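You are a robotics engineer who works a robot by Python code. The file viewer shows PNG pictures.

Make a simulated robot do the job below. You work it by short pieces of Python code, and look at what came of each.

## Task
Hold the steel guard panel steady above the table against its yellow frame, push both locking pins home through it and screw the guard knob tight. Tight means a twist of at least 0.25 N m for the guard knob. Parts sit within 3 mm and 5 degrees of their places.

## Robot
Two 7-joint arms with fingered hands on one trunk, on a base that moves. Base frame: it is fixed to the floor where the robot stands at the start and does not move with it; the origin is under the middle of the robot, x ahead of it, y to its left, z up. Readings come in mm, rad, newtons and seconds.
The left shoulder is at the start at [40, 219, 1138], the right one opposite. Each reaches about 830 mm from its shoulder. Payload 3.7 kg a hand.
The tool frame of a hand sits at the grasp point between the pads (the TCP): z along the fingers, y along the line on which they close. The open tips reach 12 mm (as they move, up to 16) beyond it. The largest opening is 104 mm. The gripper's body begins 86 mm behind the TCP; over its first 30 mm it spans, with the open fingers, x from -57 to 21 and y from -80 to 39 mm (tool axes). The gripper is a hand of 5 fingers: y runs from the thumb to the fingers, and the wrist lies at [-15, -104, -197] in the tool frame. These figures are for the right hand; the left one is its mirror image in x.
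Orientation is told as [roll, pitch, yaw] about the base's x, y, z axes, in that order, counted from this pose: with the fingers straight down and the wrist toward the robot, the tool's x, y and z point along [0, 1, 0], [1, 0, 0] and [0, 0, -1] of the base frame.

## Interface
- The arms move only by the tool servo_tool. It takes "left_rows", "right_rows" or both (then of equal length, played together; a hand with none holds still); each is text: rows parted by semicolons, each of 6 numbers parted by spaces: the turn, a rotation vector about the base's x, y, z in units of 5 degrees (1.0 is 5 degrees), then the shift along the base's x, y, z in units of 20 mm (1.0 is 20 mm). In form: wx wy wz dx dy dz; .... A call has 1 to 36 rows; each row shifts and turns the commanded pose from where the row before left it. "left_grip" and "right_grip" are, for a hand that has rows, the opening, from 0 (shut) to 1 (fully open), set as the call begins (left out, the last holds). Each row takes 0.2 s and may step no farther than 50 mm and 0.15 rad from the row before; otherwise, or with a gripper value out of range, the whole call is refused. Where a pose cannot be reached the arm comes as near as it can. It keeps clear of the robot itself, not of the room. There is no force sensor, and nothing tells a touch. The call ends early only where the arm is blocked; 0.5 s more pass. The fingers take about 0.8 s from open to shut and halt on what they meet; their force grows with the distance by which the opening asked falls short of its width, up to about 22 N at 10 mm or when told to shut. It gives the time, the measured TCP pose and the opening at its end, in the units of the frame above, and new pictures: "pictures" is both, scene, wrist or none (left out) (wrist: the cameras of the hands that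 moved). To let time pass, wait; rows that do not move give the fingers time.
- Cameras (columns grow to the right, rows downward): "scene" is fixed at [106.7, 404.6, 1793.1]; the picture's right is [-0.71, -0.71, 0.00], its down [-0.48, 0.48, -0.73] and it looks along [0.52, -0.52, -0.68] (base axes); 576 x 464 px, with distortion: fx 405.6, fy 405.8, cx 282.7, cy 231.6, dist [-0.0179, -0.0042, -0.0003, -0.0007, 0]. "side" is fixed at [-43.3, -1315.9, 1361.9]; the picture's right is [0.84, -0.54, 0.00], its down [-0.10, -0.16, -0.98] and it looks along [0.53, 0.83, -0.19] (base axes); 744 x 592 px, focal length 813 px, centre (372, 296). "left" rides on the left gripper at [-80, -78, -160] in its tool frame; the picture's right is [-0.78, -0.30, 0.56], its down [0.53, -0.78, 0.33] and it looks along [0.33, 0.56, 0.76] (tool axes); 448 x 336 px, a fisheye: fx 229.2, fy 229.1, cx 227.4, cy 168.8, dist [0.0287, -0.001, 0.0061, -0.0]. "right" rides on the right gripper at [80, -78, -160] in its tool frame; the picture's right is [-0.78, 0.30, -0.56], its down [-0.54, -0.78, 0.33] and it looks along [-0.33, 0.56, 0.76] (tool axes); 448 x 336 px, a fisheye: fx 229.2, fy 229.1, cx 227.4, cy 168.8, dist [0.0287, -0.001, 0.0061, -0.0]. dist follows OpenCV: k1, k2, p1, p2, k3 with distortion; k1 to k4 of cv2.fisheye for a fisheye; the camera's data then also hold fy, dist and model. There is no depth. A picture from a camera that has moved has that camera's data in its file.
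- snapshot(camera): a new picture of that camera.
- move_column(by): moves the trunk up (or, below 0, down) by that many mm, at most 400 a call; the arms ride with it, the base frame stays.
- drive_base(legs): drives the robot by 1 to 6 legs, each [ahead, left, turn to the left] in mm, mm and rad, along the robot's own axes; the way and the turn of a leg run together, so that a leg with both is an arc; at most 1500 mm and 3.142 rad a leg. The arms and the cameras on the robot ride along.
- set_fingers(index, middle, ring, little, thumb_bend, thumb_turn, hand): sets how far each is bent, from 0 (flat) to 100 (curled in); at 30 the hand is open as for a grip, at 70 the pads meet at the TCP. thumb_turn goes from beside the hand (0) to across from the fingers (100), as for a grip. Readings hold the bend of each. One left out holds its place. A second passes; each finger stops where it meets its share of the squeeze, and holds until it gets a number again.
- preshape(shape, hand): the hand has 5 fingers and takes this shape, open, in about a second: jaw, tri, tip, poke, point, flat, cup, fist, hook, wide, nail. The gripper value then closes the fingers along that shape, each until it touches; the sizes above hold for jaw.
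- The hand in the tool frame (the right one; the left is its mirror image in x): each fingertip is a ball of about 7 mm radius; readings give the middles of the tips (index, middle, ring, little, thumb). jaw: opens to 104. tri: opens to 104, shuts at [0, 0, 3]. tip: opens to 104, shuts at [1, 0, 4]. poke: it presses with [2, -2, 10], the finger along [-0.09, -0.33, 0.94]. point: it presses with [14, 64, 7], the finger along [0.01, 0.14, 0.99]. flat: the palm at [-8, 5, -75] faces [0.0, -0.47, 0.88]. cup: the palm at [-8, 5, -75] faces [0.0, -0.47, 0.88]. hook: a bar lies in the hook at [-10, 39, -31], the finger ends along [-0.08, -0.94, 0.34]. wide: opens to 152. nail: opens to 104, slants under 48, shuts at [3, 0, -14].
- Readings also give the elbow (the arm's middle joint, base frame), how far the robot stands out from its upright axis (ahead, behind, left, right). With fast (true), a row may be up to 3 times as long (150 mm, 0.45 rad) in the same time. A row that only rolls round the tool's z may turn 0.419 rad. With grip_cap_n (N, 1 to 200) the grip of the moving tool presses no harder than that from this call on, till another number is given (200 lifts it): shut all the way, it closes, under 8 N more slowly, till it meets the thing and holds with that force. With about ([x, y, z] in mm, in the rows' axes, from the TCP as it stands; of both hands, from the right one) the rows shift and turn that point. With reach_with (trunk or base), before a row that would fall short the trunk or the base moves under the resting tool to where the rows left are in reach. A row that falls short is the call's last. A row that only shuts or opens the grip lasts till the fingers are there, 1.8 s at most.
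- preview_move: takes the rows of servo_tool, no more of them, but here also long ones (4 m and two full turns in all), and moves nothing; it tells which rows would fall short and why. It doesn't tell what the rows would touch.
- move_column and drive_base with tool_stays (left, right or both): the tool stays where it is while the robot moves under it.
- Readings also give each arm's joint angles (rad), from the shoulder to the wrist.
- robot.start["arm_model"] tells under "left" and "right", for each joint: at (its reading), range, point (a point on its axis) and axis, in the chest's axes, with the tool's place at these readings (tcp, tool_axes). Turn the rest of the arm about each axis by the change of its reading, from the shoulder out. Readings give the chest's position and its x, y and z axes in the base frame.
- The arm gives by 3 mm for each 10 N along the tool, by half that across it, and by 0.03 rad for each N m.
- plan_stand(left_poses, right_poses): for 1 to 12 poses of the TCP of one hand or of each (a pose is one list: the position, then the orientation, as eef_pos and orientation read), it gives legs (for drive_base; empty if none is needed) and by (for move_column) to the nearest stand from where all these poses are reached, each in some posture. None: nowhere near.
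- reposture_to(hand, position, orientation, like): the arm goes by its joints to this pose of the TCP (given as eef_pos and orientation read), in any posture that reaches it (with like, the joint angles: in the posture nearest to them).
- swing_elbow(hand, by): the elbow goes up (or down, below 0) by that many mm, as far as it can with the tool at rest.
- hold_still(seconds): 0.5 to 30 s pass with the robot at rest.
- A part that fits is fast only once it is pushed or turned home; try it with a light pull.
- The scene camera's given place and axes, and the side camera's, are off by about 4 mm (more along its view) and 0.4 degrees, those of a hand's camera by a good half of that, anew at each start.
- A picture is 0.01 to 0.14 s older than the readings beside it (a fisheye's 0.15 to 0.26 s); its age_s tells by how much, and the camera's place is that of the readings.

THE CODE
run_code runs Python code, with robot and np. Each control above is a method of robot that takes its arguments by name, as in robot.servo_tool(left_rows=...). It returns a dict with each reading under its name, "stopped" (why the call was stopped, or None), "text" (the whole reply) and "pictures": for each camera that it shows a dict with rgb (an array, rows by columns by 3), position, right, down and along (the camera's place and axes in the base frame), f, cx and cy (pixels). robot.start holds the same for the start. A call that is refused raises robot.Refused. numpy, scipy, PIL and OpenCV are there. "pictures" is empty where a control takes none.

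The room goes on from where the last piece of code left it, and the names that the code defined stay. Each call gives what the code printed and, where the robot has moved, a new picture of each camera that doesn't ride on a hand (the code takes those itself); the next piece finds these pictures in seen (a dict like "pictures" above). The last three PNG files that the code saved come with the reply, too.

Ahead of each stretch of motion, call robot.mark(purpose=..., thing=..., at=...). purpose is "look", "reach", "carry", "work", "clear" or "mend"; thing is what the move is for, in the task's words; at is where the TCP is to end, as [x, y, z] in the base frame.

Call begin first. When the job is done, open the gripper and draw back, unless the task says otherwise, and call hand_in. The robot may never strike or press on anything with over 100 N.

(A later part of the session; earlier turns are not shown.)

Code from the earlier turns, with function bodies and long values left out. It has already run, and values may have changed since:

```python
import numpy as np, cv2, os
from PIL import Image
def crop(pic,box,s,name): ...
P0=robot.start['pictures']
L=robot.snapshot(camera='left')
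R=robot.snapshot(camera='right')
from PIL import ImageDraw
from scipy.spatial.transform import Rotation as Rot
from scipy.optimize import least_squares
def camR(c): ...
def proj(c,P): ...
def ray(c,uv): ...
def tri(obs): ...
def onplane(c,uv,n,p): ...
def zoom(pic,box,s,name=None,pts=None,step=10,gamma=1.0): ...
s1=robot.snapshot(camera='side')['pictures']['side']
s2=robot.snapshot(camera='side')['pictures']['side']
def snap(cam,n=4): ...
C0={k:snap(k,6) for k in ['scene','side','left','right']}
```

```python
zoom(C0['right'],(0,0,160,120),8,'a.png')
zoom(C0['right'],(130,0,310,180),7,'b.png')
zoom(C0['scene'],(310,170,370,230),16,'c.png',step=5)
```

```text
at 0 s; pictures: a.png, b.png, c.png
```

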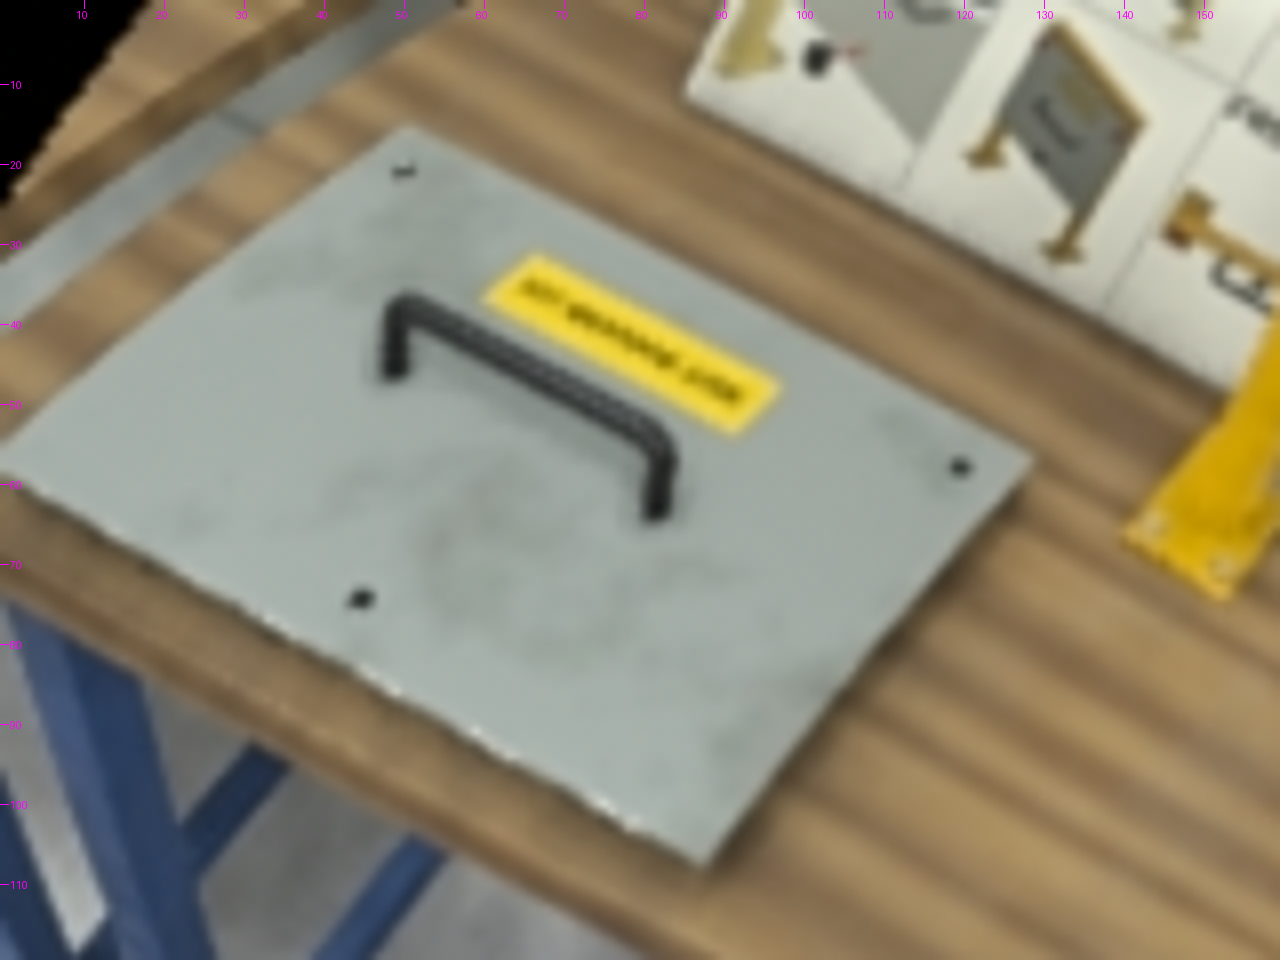

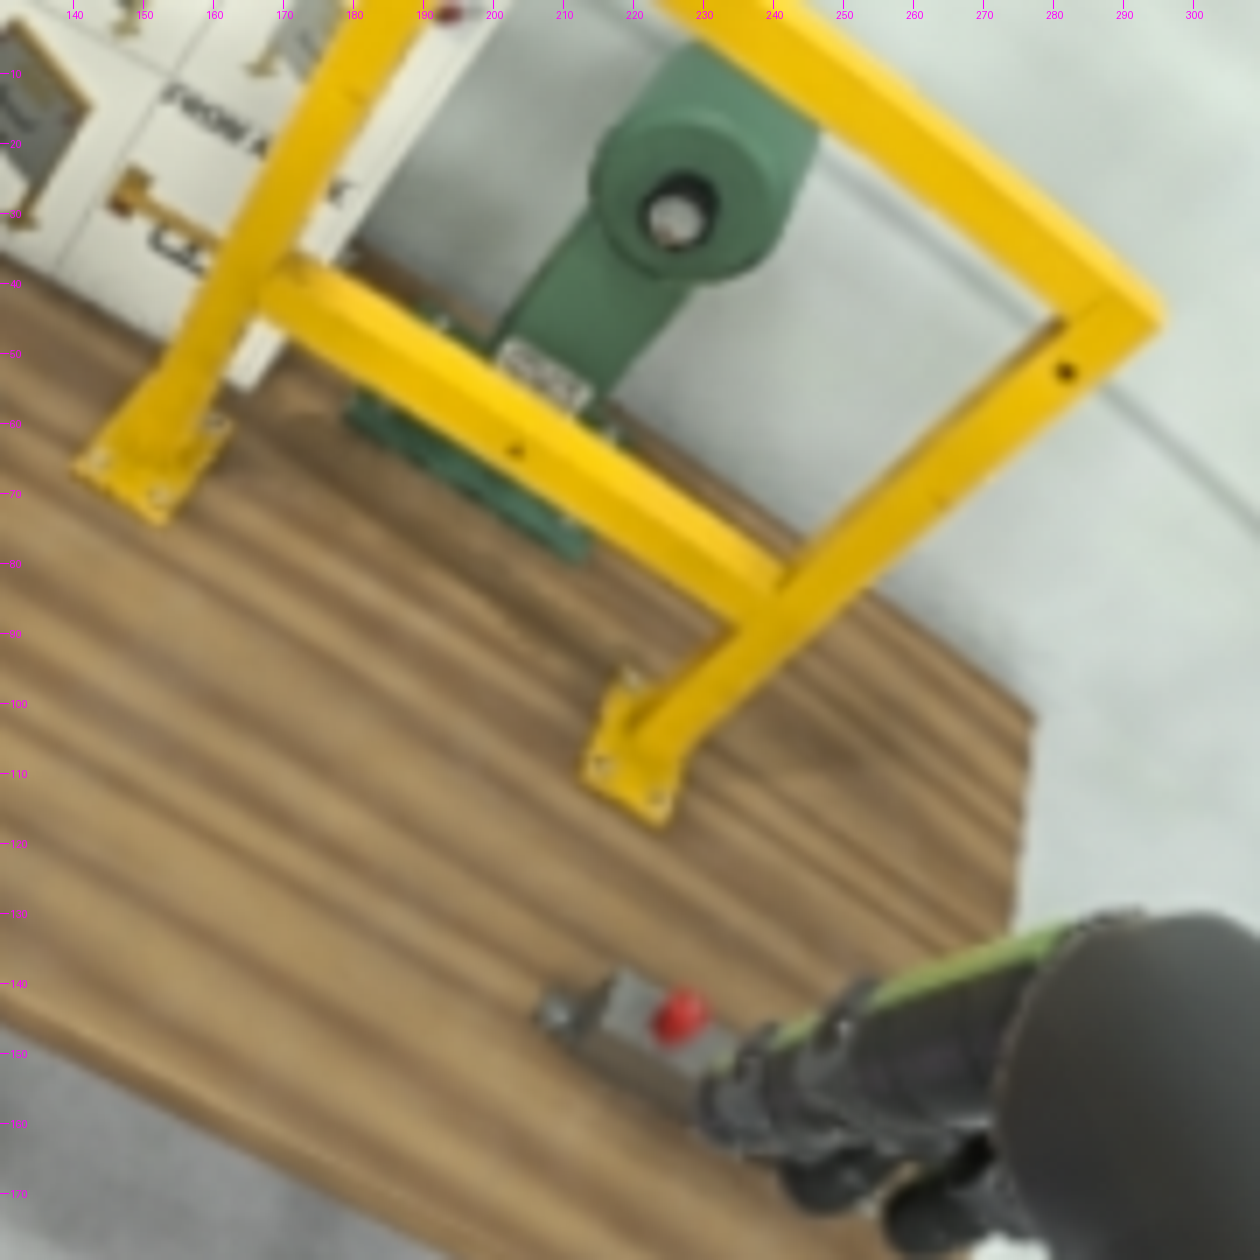

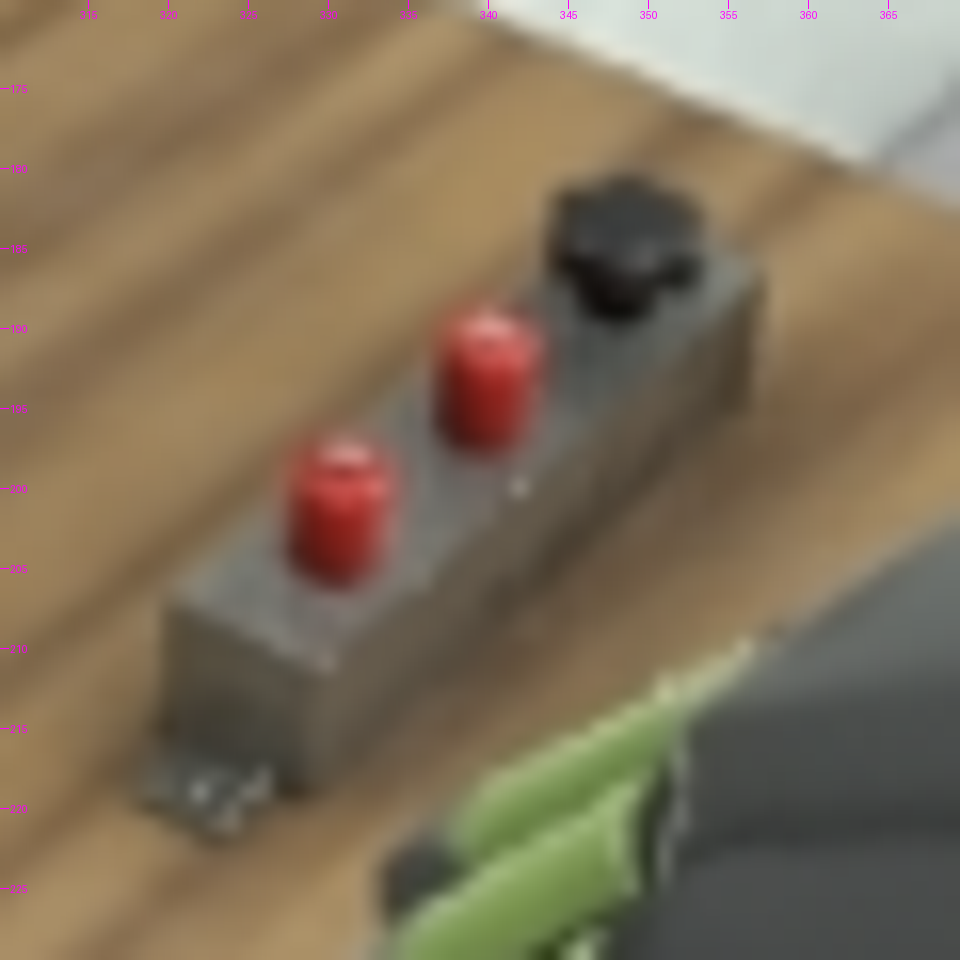

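```python
def z2(box,s,x,y): return np.array([box[0]+x/s-.5,box[1]+y/s-.5])
O={k:{} for k in C0}
def add(cam,box,s,**kw):
    for k,(x,y) in kw.items(): O[cam][k]=z2(box,s,x,y)
add('scene',(170,75),6,FL=(179,449),FR=(661,184),FK=(465,677),FTL=(139,365),FTR=(679,88),sLfl=(265,1074),sLfr=(316,1029),sRfl=(663,766),sRfr=(705,734))
add('side',(415,175),4.5,FL=(164,161),FR=(853,225),FK=(457,746),FTL=(141,44),FTR=(897,86),sLfl=(85,987),sLfr=(149,1008),sRfl=(724,1205),sRfr=(816,1237))
add('left',(180,0),6,FL=(255,84),FK=(669,184),PR=(472,636),PK=(427,1048),cTR=(482,583),cBR=(734,862),p1c=(1169,215),p2c=(1230,167),sLfl=(555,527),sRfl=(920,223))
add('right',(0,0),8,PL=(403,171),PR=(960,467),PK=(361,599),cTL=(407,124),cTR=(1035,458),cBR=(705,868),hL=(395,372),hR=(656,513))
add('right',(130,0),7,FR=(1066,372),FK=(516,451),p1c=(680,1018),sLfl=(98,461),sLfr=(161,496),sRfl=(600,766),sRfr=(657,798))
add('scene',(80,255),6,PL=(134,583),PR=(730,111),PK=(794,596),cTL=(43,586),cTR=(726,55),cBR=(1148,337),cBL=(470,1011),hL=(482,573),hR=(742,346))
add('side',(185,325),6,PL=(657,141),PR=(1221,335),PK=(393,342),cBL=(45,238),cTL=(683,117),cTR=(1330,339),cBR=(645,513),hL=(548,240),hR=(791,332))
add('side',(500,430),7,p1c=(309,174),p2c=(550,262),p1t=(312,112),p2t=(552,198),kt=(811,290),rk1=(116,207))
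add('scene',(310,170),16,p1c=(339,514),p2c=(487,383),p1t=(343,470),p2t=(491,340),kt=(627,218),rk1=(320,668))
def adjcam(c,p):
    c=dict(c); M=Rot.from_rotvec(p[:3]).as_matrix()@camR(c).T
    c['right'],c['down'],c['along']=M.T; c['position']=c['position']+p[3:6]; return c
names=sorted({k for o in O.values() for k in o})
X0={n:tri([(C0[c],O[c][n]) for c in O if n in O[c]]) for n in names}
for n in names: print(n,np.round(X0[n][0],1),X0[n][1])
cams=list(C0)
sig={'scene':(.004,2.5),'side':(.004,2.5),'left':(.003,1.5),'right':(.003,1.5)}
def res(x):
    r=[]
    X={n:x[24+3*i:27+3*i] for i,n in enumerate(names)}
    for i,c in enumerate(cams):
        p=x[6*i:6*i+6]; cc=adjcam(C0[c],p)
        r+=list(p[:3]/sig[c][0])+list(p[3:]/sig[c][1])
        for n,uv in O[c].items(): r+=list((proj(cc,X[n])[0]-uv)/0.35)
    r+=[(X['FL'][2]-X['FR'][2])/.3,(X['PL'][2]-X['PR'][2])/.3,(X['PL'][2]-X['PK'][2])/.3,(X['cBL'][2]-X['cTR'][2])/.3,(X['cBR'][2]-X['cTL'][2])/.3,(X['cBR'][2]-X['cTR'][2])/.3,(X['cBR'][2]-X['PK'][2])/.3]
    r+=[(X['FK'][0]-(X['FL'][0]+X['FR'][0])/2)/.5,(X['FK'][1]-(X['FL'][1]+X['FR'][1])/2)/.5]
    return np.array(r)
x0=np.concatenate([np.zeros(24)]+[X0[n][0] for n in names])
sol=least_squares(res,x0,loss='soft_l1'); x=sol.x
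X={n:x[24+3*i:27+3*i] for i,n in enumerate(names)}
CP={c:x[6*i:6*i+6] for i,c in enumerate(cams)}
print({c:(np.round(np.degrees(p[:3]),2),np.round(p[3:],1)) for c,p in CP.items()})
for n in names: print(n,np.round(X[n],1),[np.round(proj(adjcam(C0[c],CP[c]),X[n])[0]-O[c][n],1) for c in cams if n in O[c]])
for a,b in [('FL','FR'),('PL','PR'),('FL','FK'),('FR','FK'),('PL','PK'),('PR','PK'),('cTL','cTR'),('cBL','cBR'),('cTL','cBL'),('cTR','cBR'),('hL','hR')]: print(a,b,np.linalg.norm(X[a]-X[b]).round(1))
```

```text
FK [ 940.3 -269.1 1005.9] [array([ 1.3, -1.9]), array([1.1, 1.2]), array([-0.6,  0.9]), array([-1.1, -0.3])]
FL [ 919.5  -99.9 1227.4] [array([ 1.1, -1.5]), array([0.5, 0.8]), array([-0.8,  1.3])]
FR [ 959.6 -438.  1226. ] [array([ 1.2, -2.3]), array([0.7, 2. ]), array([-2. , -0.7])]
FTL [ 917.7  -81.9 1275. ] [array([-0.1, -1. ]), array([-0.6,  1.1])]
FTR [ 961.7 -447.7 1272.8] [array([-0.1, -2. ]), array([-1.7,  3.4])]
PK [610.7 148.4 876.3] [array([ 1.5, -1. ]), array([1.8, 1.3]), array([-0.8,  0.5]), array([-1. , -0.4])]
PL [811.9 344.9 876.1] [array([ 0.7, -0.5]), array([1.2, 0.6]), array([-1. , -0.4])]
PR [849.8   4.2 876.5] [array([ 1.2, -1.4]), array([1.4, 1.2]), array([-0.5,  0.6]), array([-1.1, -0.4])]
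cBL [557.9 343.  877.8] [array([0.1, 0.3]), array([ 0.3, -0.2])]
cBR [602.7 -51.1 874.4] [array([ 1.9, -1.4]), array([1.8, 1.7]), array([-1.2,  0.7]), array([-1.2, -0.4])]
cTL [838.1 373.1 876.2] [array([ 0.6, -0.7]), array([1.2, 0.6]), array([-1.1, -0.3])]
cTR [881.3 -18.3 876.9] [array([ 1.6, -1.5]), array([2.3, 0.6]), array([-0.8,  1.2]), array([-1. , -0.3])]
hL [712.1 237.5 876.3] [array([ 0.8, -0.5]), array([1.5, 0.8]), array([-1.2, -0.5])]
hR [729.6  87.9 875.8] [array([ 0.9, -0.8]), array([1.4, 1.2]), array([-1.4, -0.7])]
kt [ 794.1 -620.5  915.5] [array([-0.3, -1.3]), array([-2.4,  2.8])]
p1c [ 776.4 -509.6  906.7] [array([ 1.7, -2.5]), array([1. , 1.9]), array([-0.8,  1.1]), array([-1.4, -0.6])]
p1t [ 778.7 -501.4  916.6] [array([-0.3, -1.2]), array([-2. ,  2.2])]
p2c [ 783.1 -567.2  906. ] [array([ 1.3, -2. ]), array([-0.6,  2. ]), array([-1.4,  1.2])]
p2t [ 786.1 -561.4  916.2] [array([-0.3, -1.3]), array([-2.2,  2.5])]
rk1 [ 755.4 -469.7  891.1] [array([-0.2, -0.8]), array([-1.3,  1.4])]
sLfl [901.1 -81.1 862.2] [array([ 1.2, -1.7]), array([1.4, 1.1]), array([-0.7,  0.7]), array([-1.1, -0.1])]
sLfr [ 907.1 -119.4  862.2] [array([ 0.9, -1.1]), array([1.5, 1. ]), array([-1.6, -0.6])]
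sRfl [ 939.6 -420.   862. ] [array([ 1.6, -2.3]), array([0.8, 1.7]), array([-0.9,  1.2]), array([-0.9, -0.3])]
sRfr [ 945.8 -457.8  860.6] [array([ 0.6, -1.9]), array([0.4, 1.8]), array([-1.5, -0.3])]
{'scene': (array([-0.66,  0.02, -0.07]), array([-1.6, -0.4,  0.7])), 'side': (array([ 0.02, -0.01, -0.11]), array([ 0.4, -0.1, -0.9])), 'left': (array([-0.05,  0.02, -0.01]), array([ 0.6, -0.3, -0.3])), 'right': (array([-0.03,  0.06,  0.01]), array([-0.2,  0.5,  0.4]))}
FK [ 938.  -273.3 1009.1] [array([-0.1,  0.1]), array([ 0.1, -0. ]), array([ 0.1, -0. ]), array([0.2, 0. ])]
FL [ 918.7 -104.8 1229.3] [array([0.1, 0.1]), array([-0. , -0.1]), array([-0.1, -0. ])]
FR [ 957.5 -442.1 1229.3] [array([0.2, 0.1]), array([ 0., -0.]), array([-0.3, -0.2])]
FTL [ 916.9  -90.1 1277.3] [array([0., 0.]), array([ 0., -0.])]
FTR [ 959.7 -456.1 1278. ] [array([-0. , -0.5]), array([-0.1,  0.1])]
PK [608.  142.  880.6] [array([-0. ,  0.2]), array([0.2, 0.3]), array([ 0.1, -0.1]), array([-0.1, -0. ])]
PL [807.7 335.2 880.6] [array([-0. , -0.1]), array([-0.1, -0. ]), array([0.1, 0. ])]
PR [846.3  -1.6 880.6] [array([-0.2,  0.1]), array([-0.1,  0.2]), array([ 0.3, -0.2]), array([ 0. , -0.1])]
cBL [556.6 331.3 880.4] [array([-0.1, -0.2]), array([-0.2,  0.1])]
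cBR [599.6 -56.7 880.4] [array([ 0.5, -0.1]), array([-0.1, -0.4]), array([-0.2, -0.2]), array([-0. , -0.1])]
cTL [833.8 363.1 880.4] [array([-0.1, -0.3]), array([-0.2,  0.1]), array([-0. ,  0.1])]
cTR [877.4 -23.3 880.4] [array([0.1, 0.3]), array([ 0.5, -0.2]), array([-0. ,  0.7]), array([-0.1,  0.1])]
hL [708.5 228.5 881. ] [array([0.1, 0.1]), array([ 0.1, -0. ]), array([-0. , -0.1])]
hR [726.   79.9 881. ] [array([0.1, 0. ]), array([0. , 0.1]), array([-0. , -0.3])]
kt [ 788.9 -631.5  924.1] [array([-0. , -0.2]), array([-0.,  0.])]
p1c [ 774.  -513.3  911. ] [array([ 0. , -0.1]), array([ 0., -0.]), array([0.1, 0.1]), array([-0. , -0.1])]
p1t [ 774.3 -512.9  924.2] [array([-0.1, -0.3]), array([-0.1,  0.1])]
p2c [ 780.9 -573.3  911.1] [array([0., 0.]), array([-0.,  0.]), array([-0.1, -0.2])]
p2t [ 781.2 -572.6  924.3] [array([-0. , -0.2]), array([-0. ,  0.1])]
rk1 [ 750.6 -481.2  898. ] [array([0.1, 0.3]), array([ 0.1, -0.1])]
sLfl [897.4 -86.5 866.4] [array([-0.2, -0. ]), array([-0., -0.]), array([ 0.1, -0.1]), array([0. , 0.2])]
sLfr [ 902.4 -126.3  867.1] [array([0.1, 0.4]), array([ 0.2, -0.2]), array([-0.2,  0. ])]
sRfl [ 936.8 -424.2  866.4] [array([ 0. , -0.2]), array([-0.1,  0.1]), array([-0.2,  0.3]), array([0.4, 0. ])]
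sRfr [ 941.6 -464.   866.2] [array([-0.3, -0. ]), array([-0., -0.]), array([0.2, 0.4])]
FL FR 339.6
PL PR 339.0
FL FK 278.0
FR FK 278.2
PL PK 277.8
PR PK 278.2
cTL cTR 388.9
cBL cBR 390.3
cTL cBL 279.1
cTR cBR 279.8
hL hR 149.6
at 0 s; pictures: none, as the robot has not moved
```

```python
CC={c:adjcam(C0[c],CP[c]) for c in cams}
zoom(C0['side'],(120,0,290,165),6,'a.png',gamma=0.6)
zoom(C0['side'],(262,335,332,392),16,'b.png',step=5,gamma=0.7)
zoom(C0['scene'],(315,185,425,265),10,'c.png',gamma=0.6)
# handle bar centre line
for nm,uv in [('L',(277.5,348.0)),('R',(312.5,358.3))]:
    print(nm,onplane(CC['side'],uv,(0.9935,0.114,0),X['hL']))
```

```text
L [709.34743166 220.84552299 919.36885824]
R [724.17546392  91.62052255 923.89480475]
at 0 s; pictures: a.png, b.png, c.png
```

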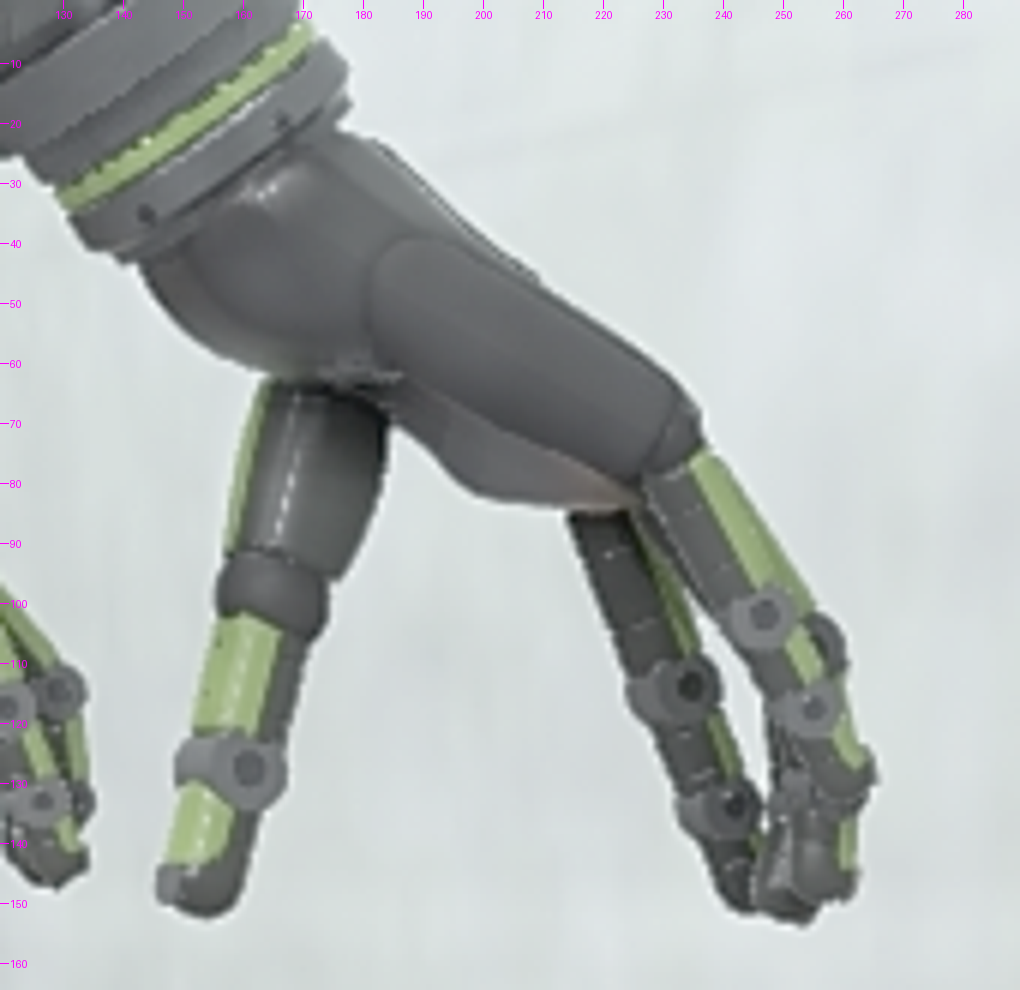

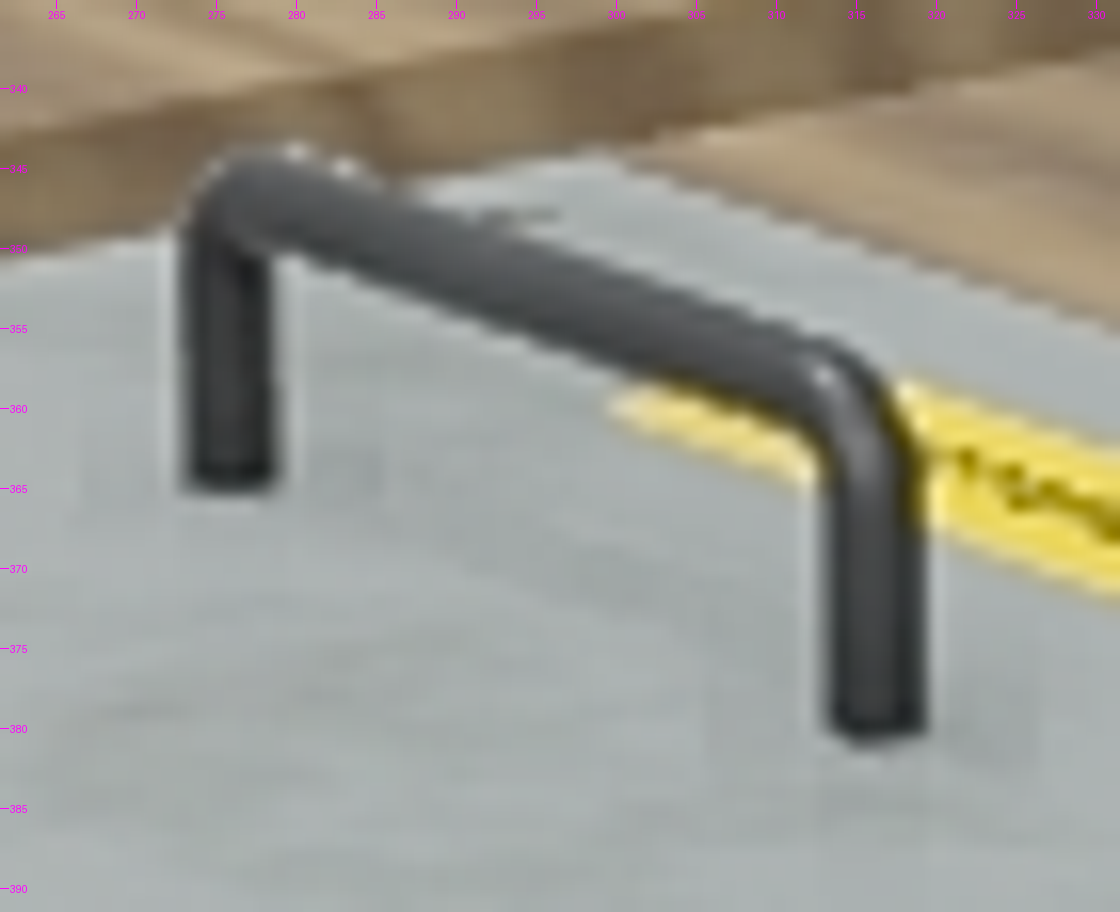

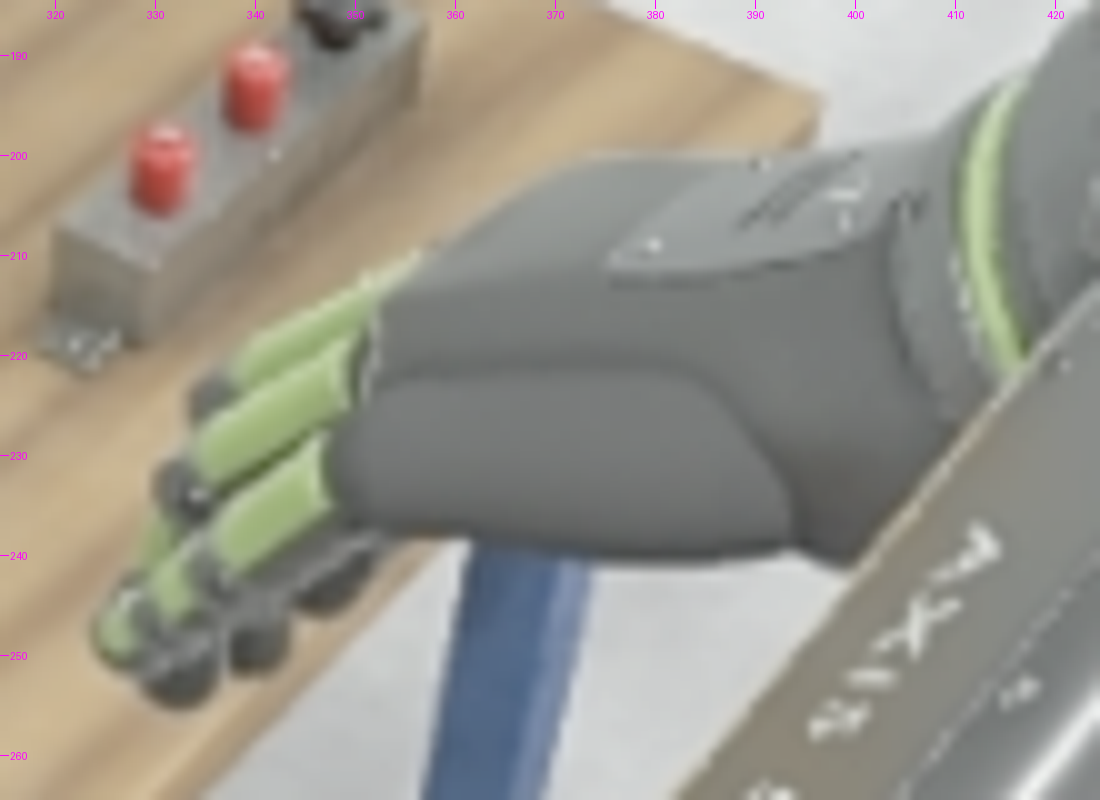

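```python
AM=robot.start['arm_model']
RB=np.array([[0,1,0],[1,0,0],[0,0,-1]],float).T  # columns = tool axes
def ori2R(o): return Rot.from_euler('xyz',o).as_matrix()@RB
def R2ori(R): return Rot.from_matrix(R@RB.T).as_euler('xyz')
def fk(h,q,full=False):
    m=AM[h]; R=np.eye(3); t=np.zeros(3); pts=[]; axs=[]
    for i in range(7):
        p=np.array(m['point'][i]); a=np.array(m['axis'][i]); a=a/np.linalg.norm(a)
        pts.append(R@p+t); axs.append(R@a)
        Ri=Rot.from_rotvec(a*(q[i]-m['at'][i])).as_matrix()
        t=t+R@(p-Ri@p); R=R@Ri
    T=np.array(m['tool_axes']).T; u,s,vt=np.linalg.svd(T); T=u@vt
    P=R@np.array(m['tcp'])+t
    return (P,R@T,np.array(pts),np.array(axs)) if full else (P,R@T)
def ik(h,P,R,q0,chest,w=0.02):
    cp,cR=chest; Pc=cR.T@(P-cp); Rc=cR.T@R
    lim=np.array(AM[h]['range']); lo,hi=lim[:,0]+.02,lim[:,1]-.02
    q0=np.clip(q0,lo+1e-3,hi-1e-3)
    def f(q):
        p,r=fk(h,q); return np.concatenate([(p-Pc)/10,Rot.from_matrix(r@Rc.T).as_rotvec()*30,w*(q-q0)])
    s=least_squares(f,q0,bounds=(lo,hi),max_nfev=60); e=f(s.x)
    return s.x,np.linalg.norm(e[:3])*10,np.linalg.norm(e[3:6])/30
def Rz(a): return Rot.from_rotvec([0,0,a]).as_matrix()
def Rv(ax,deg): ax=np.array(ax,float); return Rot.from_rotvec(ax/np.linalg.norm(ax)*np.radians(deg)).as_matrix()
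yaw=np.arctan2(-(X['FL']-X['FR'])[0],(X['FL']-X['FR'])[1]); print(np.degrees(yaw))
n=np.array([np.cos(yaw),np.sin(yaw),0]); l=np.array([-np.sin(yaw),np.cos(yaw),0]); Z=np.array([0,0,1.])
M=(X['FL']+X['FR'])/2-110*Z
pyaw=np.arctan2(-(X['PL']-X['PR'])[0],(X['PL']-X['PR'])[1]); print(np.degrees(pyaw))
Rdown=Rz(yaw)@RB; Rfwd=np.array([l,Z,n]).T
print(np.linalg.det(Rfwd),R2ori(Rfwd))
p,r,pts,axs=fk('left',AM['left']['at'],True); print(np.linalg.norm(pts[3]-pts[1]),np.linalg.norm(pts[5]-pts[3]),np.linalg.norm(pts[5]-pts[1]))
Hc=np.array([717.1,153.9,923.5])
def allsol(h,P,R,chest,N=25,seed=0):
    rng=np.random.default_rng(seed); lim=np.array(AM[h]['range']); out=[]
    for _ in range(N):
        q,ep,er=ik(h,P,R,rng.uniform(lim[:,0],lim[:,1]),chest)
        if ep<1 and er<.01:
            pts=fk(h,q,True)[2]; out.append((q,chest[1]@pts[3]+chest[0],np.min(np.minimum(q-lim[:,0],lim[:,1]-q))))
    return sorted(out,key=lambda o:o[1][2])
chest=(np.array([270,-260,1138.]),Rz(yaw))
bar=np.array([10,20,-50.])
for nm,h,P,R in [('pick','left',Hc-Rdown@bar,Rdown),('hold','left',M-44.5*n-Rfwd@bar,Rfwd)]:
    print(nm,P.round(0))
    for q,e,m in allsol(h,P,R,chest): print('  ',q.round(2),e.round(0),round(m,2))
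```

```text
6.559466998302617
6.536891552640369
solution.py:74: UserWarning: Gimbal lock detected. Setting third angle to zero since it is not possible to uniquely determine all angles.
0.9999999999999999 [ 0.1144843  -1.57079633  0.        ]
317.76839049848866 293.4550391456927 482.63448902870584
pick [698. 142. 874.]
   [ 0.39  0.22  0.35  2.   -2.84  1.81  2.92] [409.  55. 861.] 0.02
   [ 0.37  0.28  0.31  2.   -2.8   1.79  2.98] [401.  69. 862.] 0.02
   [ 0.31  0.53  0.15  2.    0.55 -1.67  0.1 ] [366. 136. 884.] 0.33
   [ 0.29  0.81 -0.05  2.    0.72 -1.49  0.34] [340. 201. 934.] 0.51
   [ 0.31  0.93 -0.15  2.   -2.36  1.41 -2.71] [333. 223. 960.] 0.29
   [ 0.39  1.1  -0.35  2.   -2.28  1.27 -2.58] [ 327.  250. 1006.] 0.43
   [ 0.41  1.12 -0.38  2.    0.87 -1.25  0.58] [ 326.  253. 1012.] 0.51
   [ 0.53  1.21 -0.57  2.    0.91 -1.16  0.66] [ 326.  264. 1042.] 0.51
   [ 0.85  1.31 -0.97  2.   -2.2   1.04 -2.38] [ 330.  273. 1082.] 0.51
   [ 0.88  1.32 -1.01  2.    0.95 -1.03  0.77] [ 330.  274. 1085.] 0.51
   [ 1.22  1.35 -1.4   2.   -2.18  0.96 -2.31] [ 334.  277. 1110.] 0.51
   [ 1.27  1.35 -1.46  2.    0.97 -0.95  0.84] [ 334.  277. 1114.] 0.51
   [ 1.52  1.35 -1.74  2.   -2.17  0.9  -2.26] [ 338.  277. 1130.] 0.51
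   [ 1.9  -0.38  2.18  2.    2.21  1.09  1.27] [ 582. -105. 1224.] 0.02
   [ 2.07 -0.24  2.39  2.   -0.97 -0.9  -2.04] [ 570.  -66. 1274.] 0.16
   [ 2.19 -0.09  2.55  2.    2.16  0.74  0.95] [ 553.  -24. 1308.] 0.02
   [ 2.19 -0.09  2.55  2.   -0.98 -0.74 -2.19] [ 553.  -24. 1308.] 0.02
   [-0.7   2.55 -0.1   2.    0.11 -0.25  2.43] [ 447.  164. 1325.] 0.02
hold [ 945. -283. 1099.]
   [ 0.72 -0.38 -0.54  1.06 -2.14 -0.7   1.93] [ 503. -140.  932.] 0.02
   [ 0.72 -0.38 -0.54  1.06  1.    0.7  -1.21] [ 503. -140.  932.] 0.02
   [ 0.77 -0.32 -0.65  1.06 -1.98 -0.76  1.88] [ 513. -123.  936.] 0.08
   [ 0.77 -0.32 -0.67  1.06  1.18  0.77 -1.27] [ 514. -121.  936.] 0.08
   [ 0.78 -0.31 -0.69  1.06  1.21  0.79 -1.27] [ 516. -118.  937.] 0.09
   [ 0.93 -0.18 -1.    1.06 -1.56 -0.99  1.82] [545. -80. 962.] 0.22
   [ 1.02 -0.13 -1.17  1.06 -1.4  -1.1   1.83] [559. -66. 981.] 0.27
   [ 1.17 -0.09 -1.43  1.06 -1.14 -1.26  1.89] [ 578.  -52. 1018.] 0.31
   [ 1.27 -0.09 -1.61  1.06  2.17  1.35 -1.2 ] [ 588.  -49. 1045.] 0.31
   [ 1.35 -0.09 -1.75  1.06 -0.85 -1.42  2.  ] [ 594.  -51. 1066.] 0.31
   [ 1.57 -0.18 -2.13  1.06 -0.45 -1.57  2.19] [ 600.  -73. 1126.] 0.22
at 0 s; pictures: none, as the robot has not moved
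```

```python
import warnings; warnings.filterwarnings('ignore')
def show(nm,h,P,R,chest,N=16):
    print(nm,P.round(0),'wrist',(P+R@np.array([-15 if h=='right' else 15,-104,-197])).round(0))
    s=allsol(h,P,R,chest,N)
    for q,e,m in s:
        if m>.1: print('  ',q.round(2),e.round(0),round(m,2))
chest=(np.array([280,-270,1138.]),Rz(yaw))
show('pin1','right',np.array([774,-513,913.]),Rdown,chest)
for ro in [0,45,90]: show('FR roll%d'%ro,'right',X['FR']-15*n,Rv(n,-ro)@Rfwd,chest,12)
for ro in [60,90,120]: show('FL roll%d'%ro,'right',X['FL']-15*n,Rv(n,-ro)@Rfwd,chest,12)
```

```text
pin1 [ 774. -513.  913.] wrist [ 672. -540. 1110.]
   [ 0.41  0.58 -0.01  2.12  0.57 -1.8   0.31] [ 489. -639.  903.] 0.21
   [ 0.67  1.12 -0.6   2.12  0.88 -1.38  0.76] [ 481. -749. 1034.] 0.39
   [ 0.95  1.23 -0.96  2.12 -2.2   1.25 -2.27] [ 482. -762. 1079.] 0.39
   [ 1.18  1.27 -1.22  2.12  0.96 -1.18  0.92] [ 484. -765. 1103.] 0.39
   [ 1.4   1.28 -1.48  2.12 -2.17  1.12 -2.18] [ 485. -766. 1123.] 0.39
   [ 1.55  1.28 -1.65  2.12 -2.16  1.08 -2.15] [ 487. -766. 1136.] 0.39
   [-0.75  2.1   0.44  2.12 -2.13  0.72 -1.85] [ 502. -734. 1250.] 0.39
FR roll0 [ 943. -444. 1229.] wrist [ 749. -481. 1125.]
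   [ 0.68  0.4  -0.2   1.83 -0.57 -0.35  0.96] [ 558. -579.  924.] 0.68
   [ 0.81  0.69 -0.53  1.83 -0.85 -0.57  1.52] [ 560. -652.  979.] 0.68
   [ 1.3   0.96 -1.26  1.83 -0.86 -0.92  1.96] [ 564. -707. 1092.] 0.68
   [-0.91  2.41  0.59  1.83 -0.59 -1.4   2.52] [ 570. -659. 1275.] 0.15
FR roll45 [ 943. -444. 1229.] wrist [ 756. -550. 1166.]
   [ 0.77  0.25  0.16  1.77  1.13 -0.73 -1.43] [ 580. -536.  932.] 0.65
   [ 0.76  0.49 -0.06  1.77 -1.97  0.5   1.89] [ 567. -604.  948.] 0.75
   [ 0.99  0.95 -0.67  1.77 -0.24 -0.1   0.6 ] [ 543. -711. 1045.] 0.75
   [ 1.52  1.11 -1.41  1.77 -1.15 -0.36  1.78] [ 533. -738. 1134.] 0.75
FR roll90 [ 943. -444. 1229.] wrist [ 759. -570. 1244.]
   [ 0.98  0.58 -0.12  1.68  1.23 -1.03 -1.79] [ 595. -626. 1007.] 0.83
   [ 1.    0.66 -0.21  1.68 -1.86  0.95  1.38] [ 588. -646. 1018.] 0.83
   [ 1.68  1.11 -1.37  1.68 -1.3   0.29  1.39] [ 532. -737. 1160.] 0.83
   [ 1.81  1.12 -1.55  1.68 -1.16  0.23  1.31] [ 528. -738. 1177.] 0.83
   [-0.64  2.22  0.59  1.68 -1.87 -0.28  2.35] [ 505. -710. 1292.] 0.34
FL roll60 [ 904. -107. 1229.] wrist [ 719. -226. 1190.]
   [ 1.4   0.22 -1.18  1.59 -0.23 -0.69  0.25] [ 659. -497. 1093.] 0.62
   [ 1.69  0.28 -1.57  1.59 -0.29 -0.77  0.71] [ 658. -513. 1178.] 0.68
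FL roll90 [ 904. -107. 1229.] wrist [ 720. -232. 1244.]
   [ 1.13 -0.13 -0.54  1.56  0.31 -0.97 -1.3 ] [ 627. -397. 1020.] 0.27
   [ 1.33  0.11 -0.89  1.56 -2.76  0.85  2.24] [ 656. -465. 1076.] 0.11
   [ 1.46  0.19 -1.07  1.56 -2.74  0.79  2.45] [ 661. -489. 1113.] 0.12
   [ 1.76  0.28 -1.49  1.56  0.36 -0.66 -0.23] [ 655. -515. 1200.] 0.68
   [ 2.09  0.24 -1.92  1.56  0.22 -0.56  0.34] [ 624. -507. 1287.] 0.64
FL roll120 [ 904. -107. 1229.] wrist [ 717. -211. 1294.]
   [ 1.36 -0.08 -0.69  1.44  0.46 -1.26 -1.57] [ 649. -407. 1087.] 0.32
   [ 1.57  0.1  -1.05  1.44 -2.45  1.09  1.86] [ 661. -461. 1150.] 0.41
   [ 1.73  0.17 -1.27  1.44 -2.34  0.97  2.01] [ 658. -481. 1194.] 0.52
   [ 2.18  0.16 -1.91  1.44 -2.12  0.58  2.43] [ 610. -484. 1314.] 0.56
at 0 s; pictures: none, as the robot has not moved
```

```python
for uv in [(172,375),(400,497),(560,583)]:
    print('edge',onplane(CC['side'],uv,Z,(0,0,860)).round(0))
for uv in [(146,458),(300,296),(396,195)]:
    print('edge',onplane(CC['scene'],uv,Z,(0,0,860)).round(0))
def scan(h,P,R0,q0,chest,angs):
    q=np.array(q0); lim=np.array(AM[h]['range'])
    for a in angs:
        R=Rv(n,a)@R0; q,ep,er=ik(h,P,R,q,chest)
        pts=fk(h,q,True)[2]@chest[1].T+chest[0]
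        print(a,q.round(2),round(ep,1),round(er,3),'el',pts[3].round(0),'wr',pts[5].round(0),'cam',(P+R@np.array([80,-78,-160])).round(0))
PKn=X['FK']-22*n
scan('right',PKn,Rfwd,[1.5,0.8,-1.4,1.5,-0.3,-0.7,0.7],chest,range(-90,-300,-20))
scan('right',PKn,Rfwd,[1.5,0.8,-1.4,1.5,-0.3,-0.7,0.7],chest,range(-90,60,20))
print(robot.plan_stand(left_poses=[list(Hc-Rdown@bar)+list(R2ori(Rdown)),list(M-44.5*n-Rfwd@bar)+list(R2ori(Rfwd))]))
```

```text
edge [515. 343. 860.]
edge [ 580. -427.  860.]
edge [ 603. -715.  860.]
edge [521. 388. 860.]
edge [ 589. -162.  860.]
edge [ 664. -776.  860.]
-90 [ 1.36  0.76 -1.66  1.8  -0.63 -0.46  0.47] 0.0 0.0 el [ 603. -658. 1086.] wr [ 732. -402. 1024.] cam [ 766. -372.  929.]
-110 [ 1.72  0.69 -2.03  1.83 -0.26 -0.5   0.15] 0.0 0.0 el [ 619. -639. 1169.] wr [ 731. -391. 1059.] cam [ 769. -394.  961.]
-130 [ 2.01  0.5  -2.34  1.83  0.06 -0.53 -0.09] 0.0 0.0 el [ 623. -591. 1247.] wr [ 728. -368. 1088.] cam [ 770. -405.  998.]
-150 [ 2.19  0.26 -2.55  1.81  0.37 -0.54 -0.31] 0.0 0.0 el [ 612. -521. 1306.] wr [ 725. -337. 1107.] cam [ 770. -402. 1037.]
-170 [ 2.22  0.13 -2.55  1.77  0.77 -0.64 -0.82] 0.0 0.0 el [ 608. -482. 1317.] wr [ 721. -302. 1115.] cam [ 768. -386. 1072.]
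-190 [ 2.21  0.01 -2.55  1.71  1.01 -0.82 -1.19] 0.0 0.0 el [ 606. -444. 1315.] wr [ 716. -266. 1109.] cam [ 765. -359. 1100.]
-210 [ 2.17 -0.09 -2.55  1.64  1.12 -1.03 -1.48] 0.0 0.0 el [ 608. -410. 1302.] wr [ 713. -234. 1092.] cam [ 761. -324. 1117.]
-230 [ 2.09 -0.16 -2.55  1.56  1.12 -1.26 -1.73] 0.0 0.0 el [ 614. -387. 1278.] wr [ 710. -209. 1065.] cam [ 756. -286. 1121.]
-250 [ 1.98 -0.2  -2.55  1.49  1.02 -1.49 -1.97] 0.0 0.0 el [ 623. -375. 1247.] wr [ 708. -196. 1031.] cam [ 752. -248. 1111.]
-270 [ 1.87 -0.2  -2.55  1.44  0.85 -1.71 -2.24] 0.0 0.0 el [ 634. -374. 1214.] wr [ 708. -195.  994.] cam [ 748. -217. 1089.]
-290 [ 1.77 -0.16 -2.55  1.41  0.61 -1.88 -2.53] 0.0 0.0 el [ 644. -384. 1183.] wr [ 710. -206.  959.] cam [ 746. -194. 1058.]
-90 [ 1.36  0.76 -1.66  1.8  -0.63 -0.46  0.47] 0.0 0.0 el [ 603. -658. 1086.] wr [ 732. -402. 1024.] cam [ 766. -372.  929.]
-70 [ 1.12  0.74 -1.46  1.74 -1.07 -0.52  0.98] 0.0 0.0 el [ 590. -654. 1034.] wr [ 732. -401.  988.] cam [ 762. -340.  907.]
-50 [ 0.97  0.67 -1.34  1.68 -1.34 -0.68  1.39] 0.0 0.0 el [ 582. -637.  995.] wr [ 730. -387.  954.] cam [ 758. -302.  898.]
-30 [ 0.87  0.57 -1.27  1.6  -1.46 -0.86  1.67] 0.0 0.0 el [ 576. -612.  964.] wr [ 728. -363.  926.] cam [ 754. -264.  902.]
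-10 [ 0.8   0.46 -1.21  1.53 -1.48 -1.04  1.9 ] 0.0 0.0 el [ 572. -580.  940.] wr [ 724. -331.  909.] cam [ 750. -229.  918.]
10 [ 0.75  0.34 -1.14  1.47 -1.46 -1.2   2.1 ] 0.0 0.0 el [ 567. -545.  921.] wr [ 720. -295.  904.] cam [ 747. -202.  946.]
30 [ 0.71  0.22 -1.06  1.42 -1.41 -1.31  2.28] 0.0 0.0 el [ 561. -509.  908.] wr [ 716. -259.  911.] cam [ 745. -187.  982.]
50 [ 0.68  0.1  -0.96  1.4  -1.34 -1.4   2.45] 0.0 0.0 el [ 554. -474.  900.] wr [ 712. -228.  931.] cam [ 744. -184. 1020.]
{'stopped': None, 'text': 'legs: [[300.0, -300.0, 0.0]]\nby: 0.0', 'legs': [[300.0, -300.0, 0.0]], 'by': 0.0, 'pictures': {}}
at 0 s; pictures: scene, side
```

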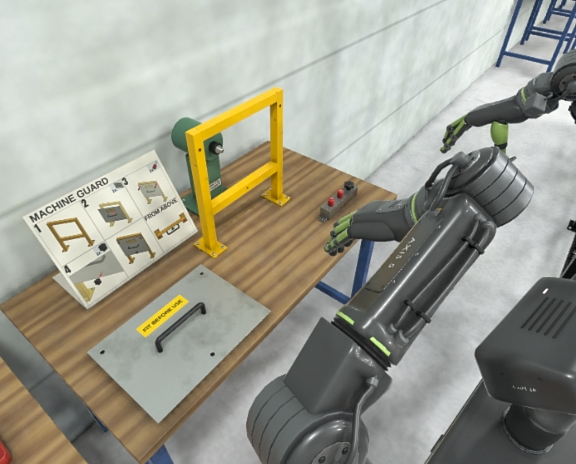

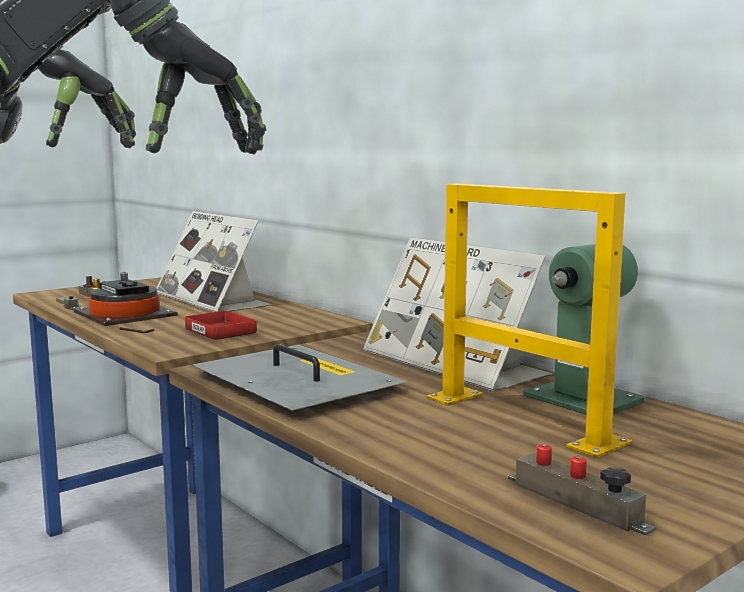

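```python
robot.mark(purpose='reach',thing='steel guard panel',at=[698,142,874])
r=robot.drive_base(legs=[[269,-291,0.114]])
print(r['text'])
ST=r
```

```text
clock: 3.1
left_eef_pos: [576.4, -226.2, 1359.0]
left_orientation: [0.002, 0.0, 0.114]
left_opening: 103.5
left_shape: jaw
left_bend: [30.0, 30.0, 30.0, 30.0, 30.0, 97.0]
left_fingertips: [[-6.0, 58.3, 3.0], [11.0, 59.3, 4.0], [27.7, 60.4, 0.3], [43.3, 57.5, -18.6], [0.0, -58.7, 2.0]]
left_joint angles: [2.615, 0.272, -1.304, 1.452, 1.937, -1.967, 1.306]
left_elbow: [445.3, 28.7, 1408.1]
right_eef_pos: [653.7, -602.9, 1355.1]
right_orientation: [0.004, -0.001, 0.114]
right_opening: 103.5
right_shape: jaw
right_bend: [30.0, 30.0, 30.0, 30.0, 30.0, 97.0]
right_fingertips: [[5.8, 57.5, 2.8], [-10.8, 59.1, 4.2], [-27.8, 59.3, -0.7], [-42.7, 56.9, -19.6], [-0.4, -59.5, 2.6]]
right_joint angles: [0.211, 2.327, 0.536, 1.457, -0.899, 1.614, -2.871]
right_elbow: [347.1, -712.2, 1360.4]
trunk travel left (down, up): [-375.0, 96.0]
robot x, y, heading: [287.0, -276.9, 0.109]
stands out: [404.0, 360.0, 354.0, 520.0]
chest position: [287.1, -276.2, 1138.4]
chest axes: [[0.9935, 0.1136, -0.0003], [-0.1136, 0.9935, 0.0018], [0.0005, -0.0018, 1.0]]
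at 3 s; pictures: scene, side
```

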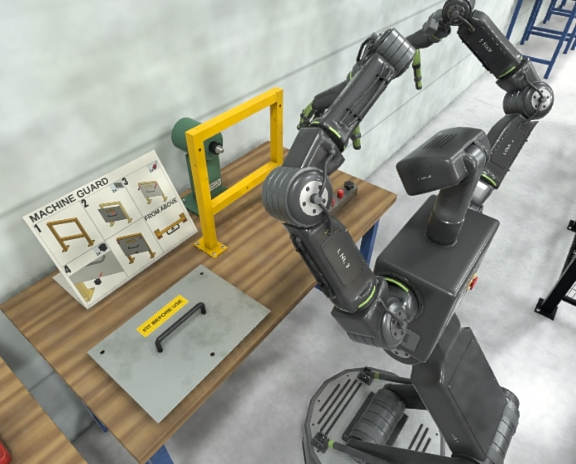

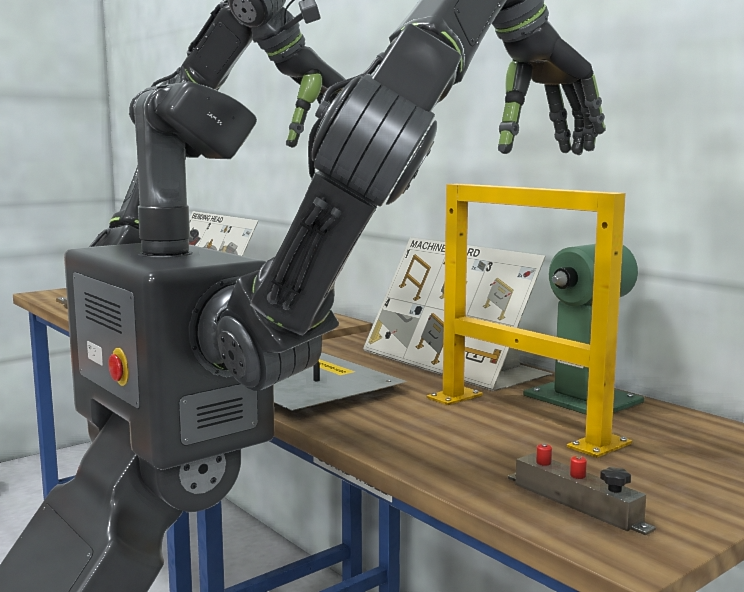

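```python
C1={k:snap(k,5) for k in ['left','right','side','scene']}
def pose(r,h): return np.array(r[h+'_eef_pos'],float),ori2R(r[h+'_orientation'])
def rows_from(P,R,way):
    """way: list of (P,R) successive poses -> rows"""
    out=[]
    for P2,R2 in way:
        w=Rot.from_matrix(R2@R.T).as_rotvec()/np.radians(5); d=(P2-P)/20
        out.append(' '.join('%.4f'%v for v in list(w)+list(d))); P,R=P2,R2
    return '; '.join(out)
from scipy.interpolate import CubicSpline, PchipInterpolator
from scipy.spatial.transform import Slerp
def path(keys,step=40,rstep=0.12,ease=True,nmin=1,N=None):
    """smooth way through key poses (first = start)"""
    Ps=np.array([k[0] for k in keys],float); Rs=Rot.from_matrix([k[1] for k in keys])
    seg=[max(np.linalg.norm(Ps[i+1]-Ps[i])/step,(Rs[i+1]*Rs[i].inv()).magnitude()/rstep,1e-3) for i in range(len(keys)-1)]
    s=np.concatenate([[0],np.cumsum(seg)]); f=PchipInterpolator(s,Ps); sl=Slerp(s,Rs)
    n_=N or max(nmin,int(np.ceil(s[-1]))+(2 if ease and s[-1]>2 else 0))
    w=np.ones(n_)
    if ease and n_>=5: w[0]=w[-1]=.35; w[1]=w[-2]=.75
    t=np.clip(np.cumsum(w)/w.sum()*s[-1],0,s[-1])
    return [(f(x),sl(x).as_matrix()) for x in t]
CMD={h:pose(ST,h) for h in ['left','right']}
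CMD['left']=(CMD['left'][0],CMD['left'][1])
pts=lambda c:proj(c,np.array([X[k] for k in names]))
zoom(C1['left'],(0,0,448,336),3,'a.png',pts=pts(C1['left']),step=20)
zoom(C1['right'],(0,0,448,336),3,'b.png',pts=pts(C1['right']),step=20)
Rdown=Rz(yaw)@RB
Ppre=Hc-Rdown@np.array([14,5,60.])
w=path([CMD['left'],(np.array([640,20,1200.]),Rdown),(Ppre,Rdown)])
print(len(w),Ppre); print(robot.preview_move(left_rows=rows_from(*CMD['left'],w))['text'])
```

```text
16 [713.73201212 139.42047454 983.5       ]
every row is in reach
left fingertips at the last pose, as now bent (base frame): [[772.0, 142.0, 982.0], [771.0, 159.0, 981.0], [770.0, 176.0, 985.0], [766.0, 190.0, 1004.0], [655.0, 134.0, 983.0]]
at 3 s; pictures: scene, side, a.png, b.png
```

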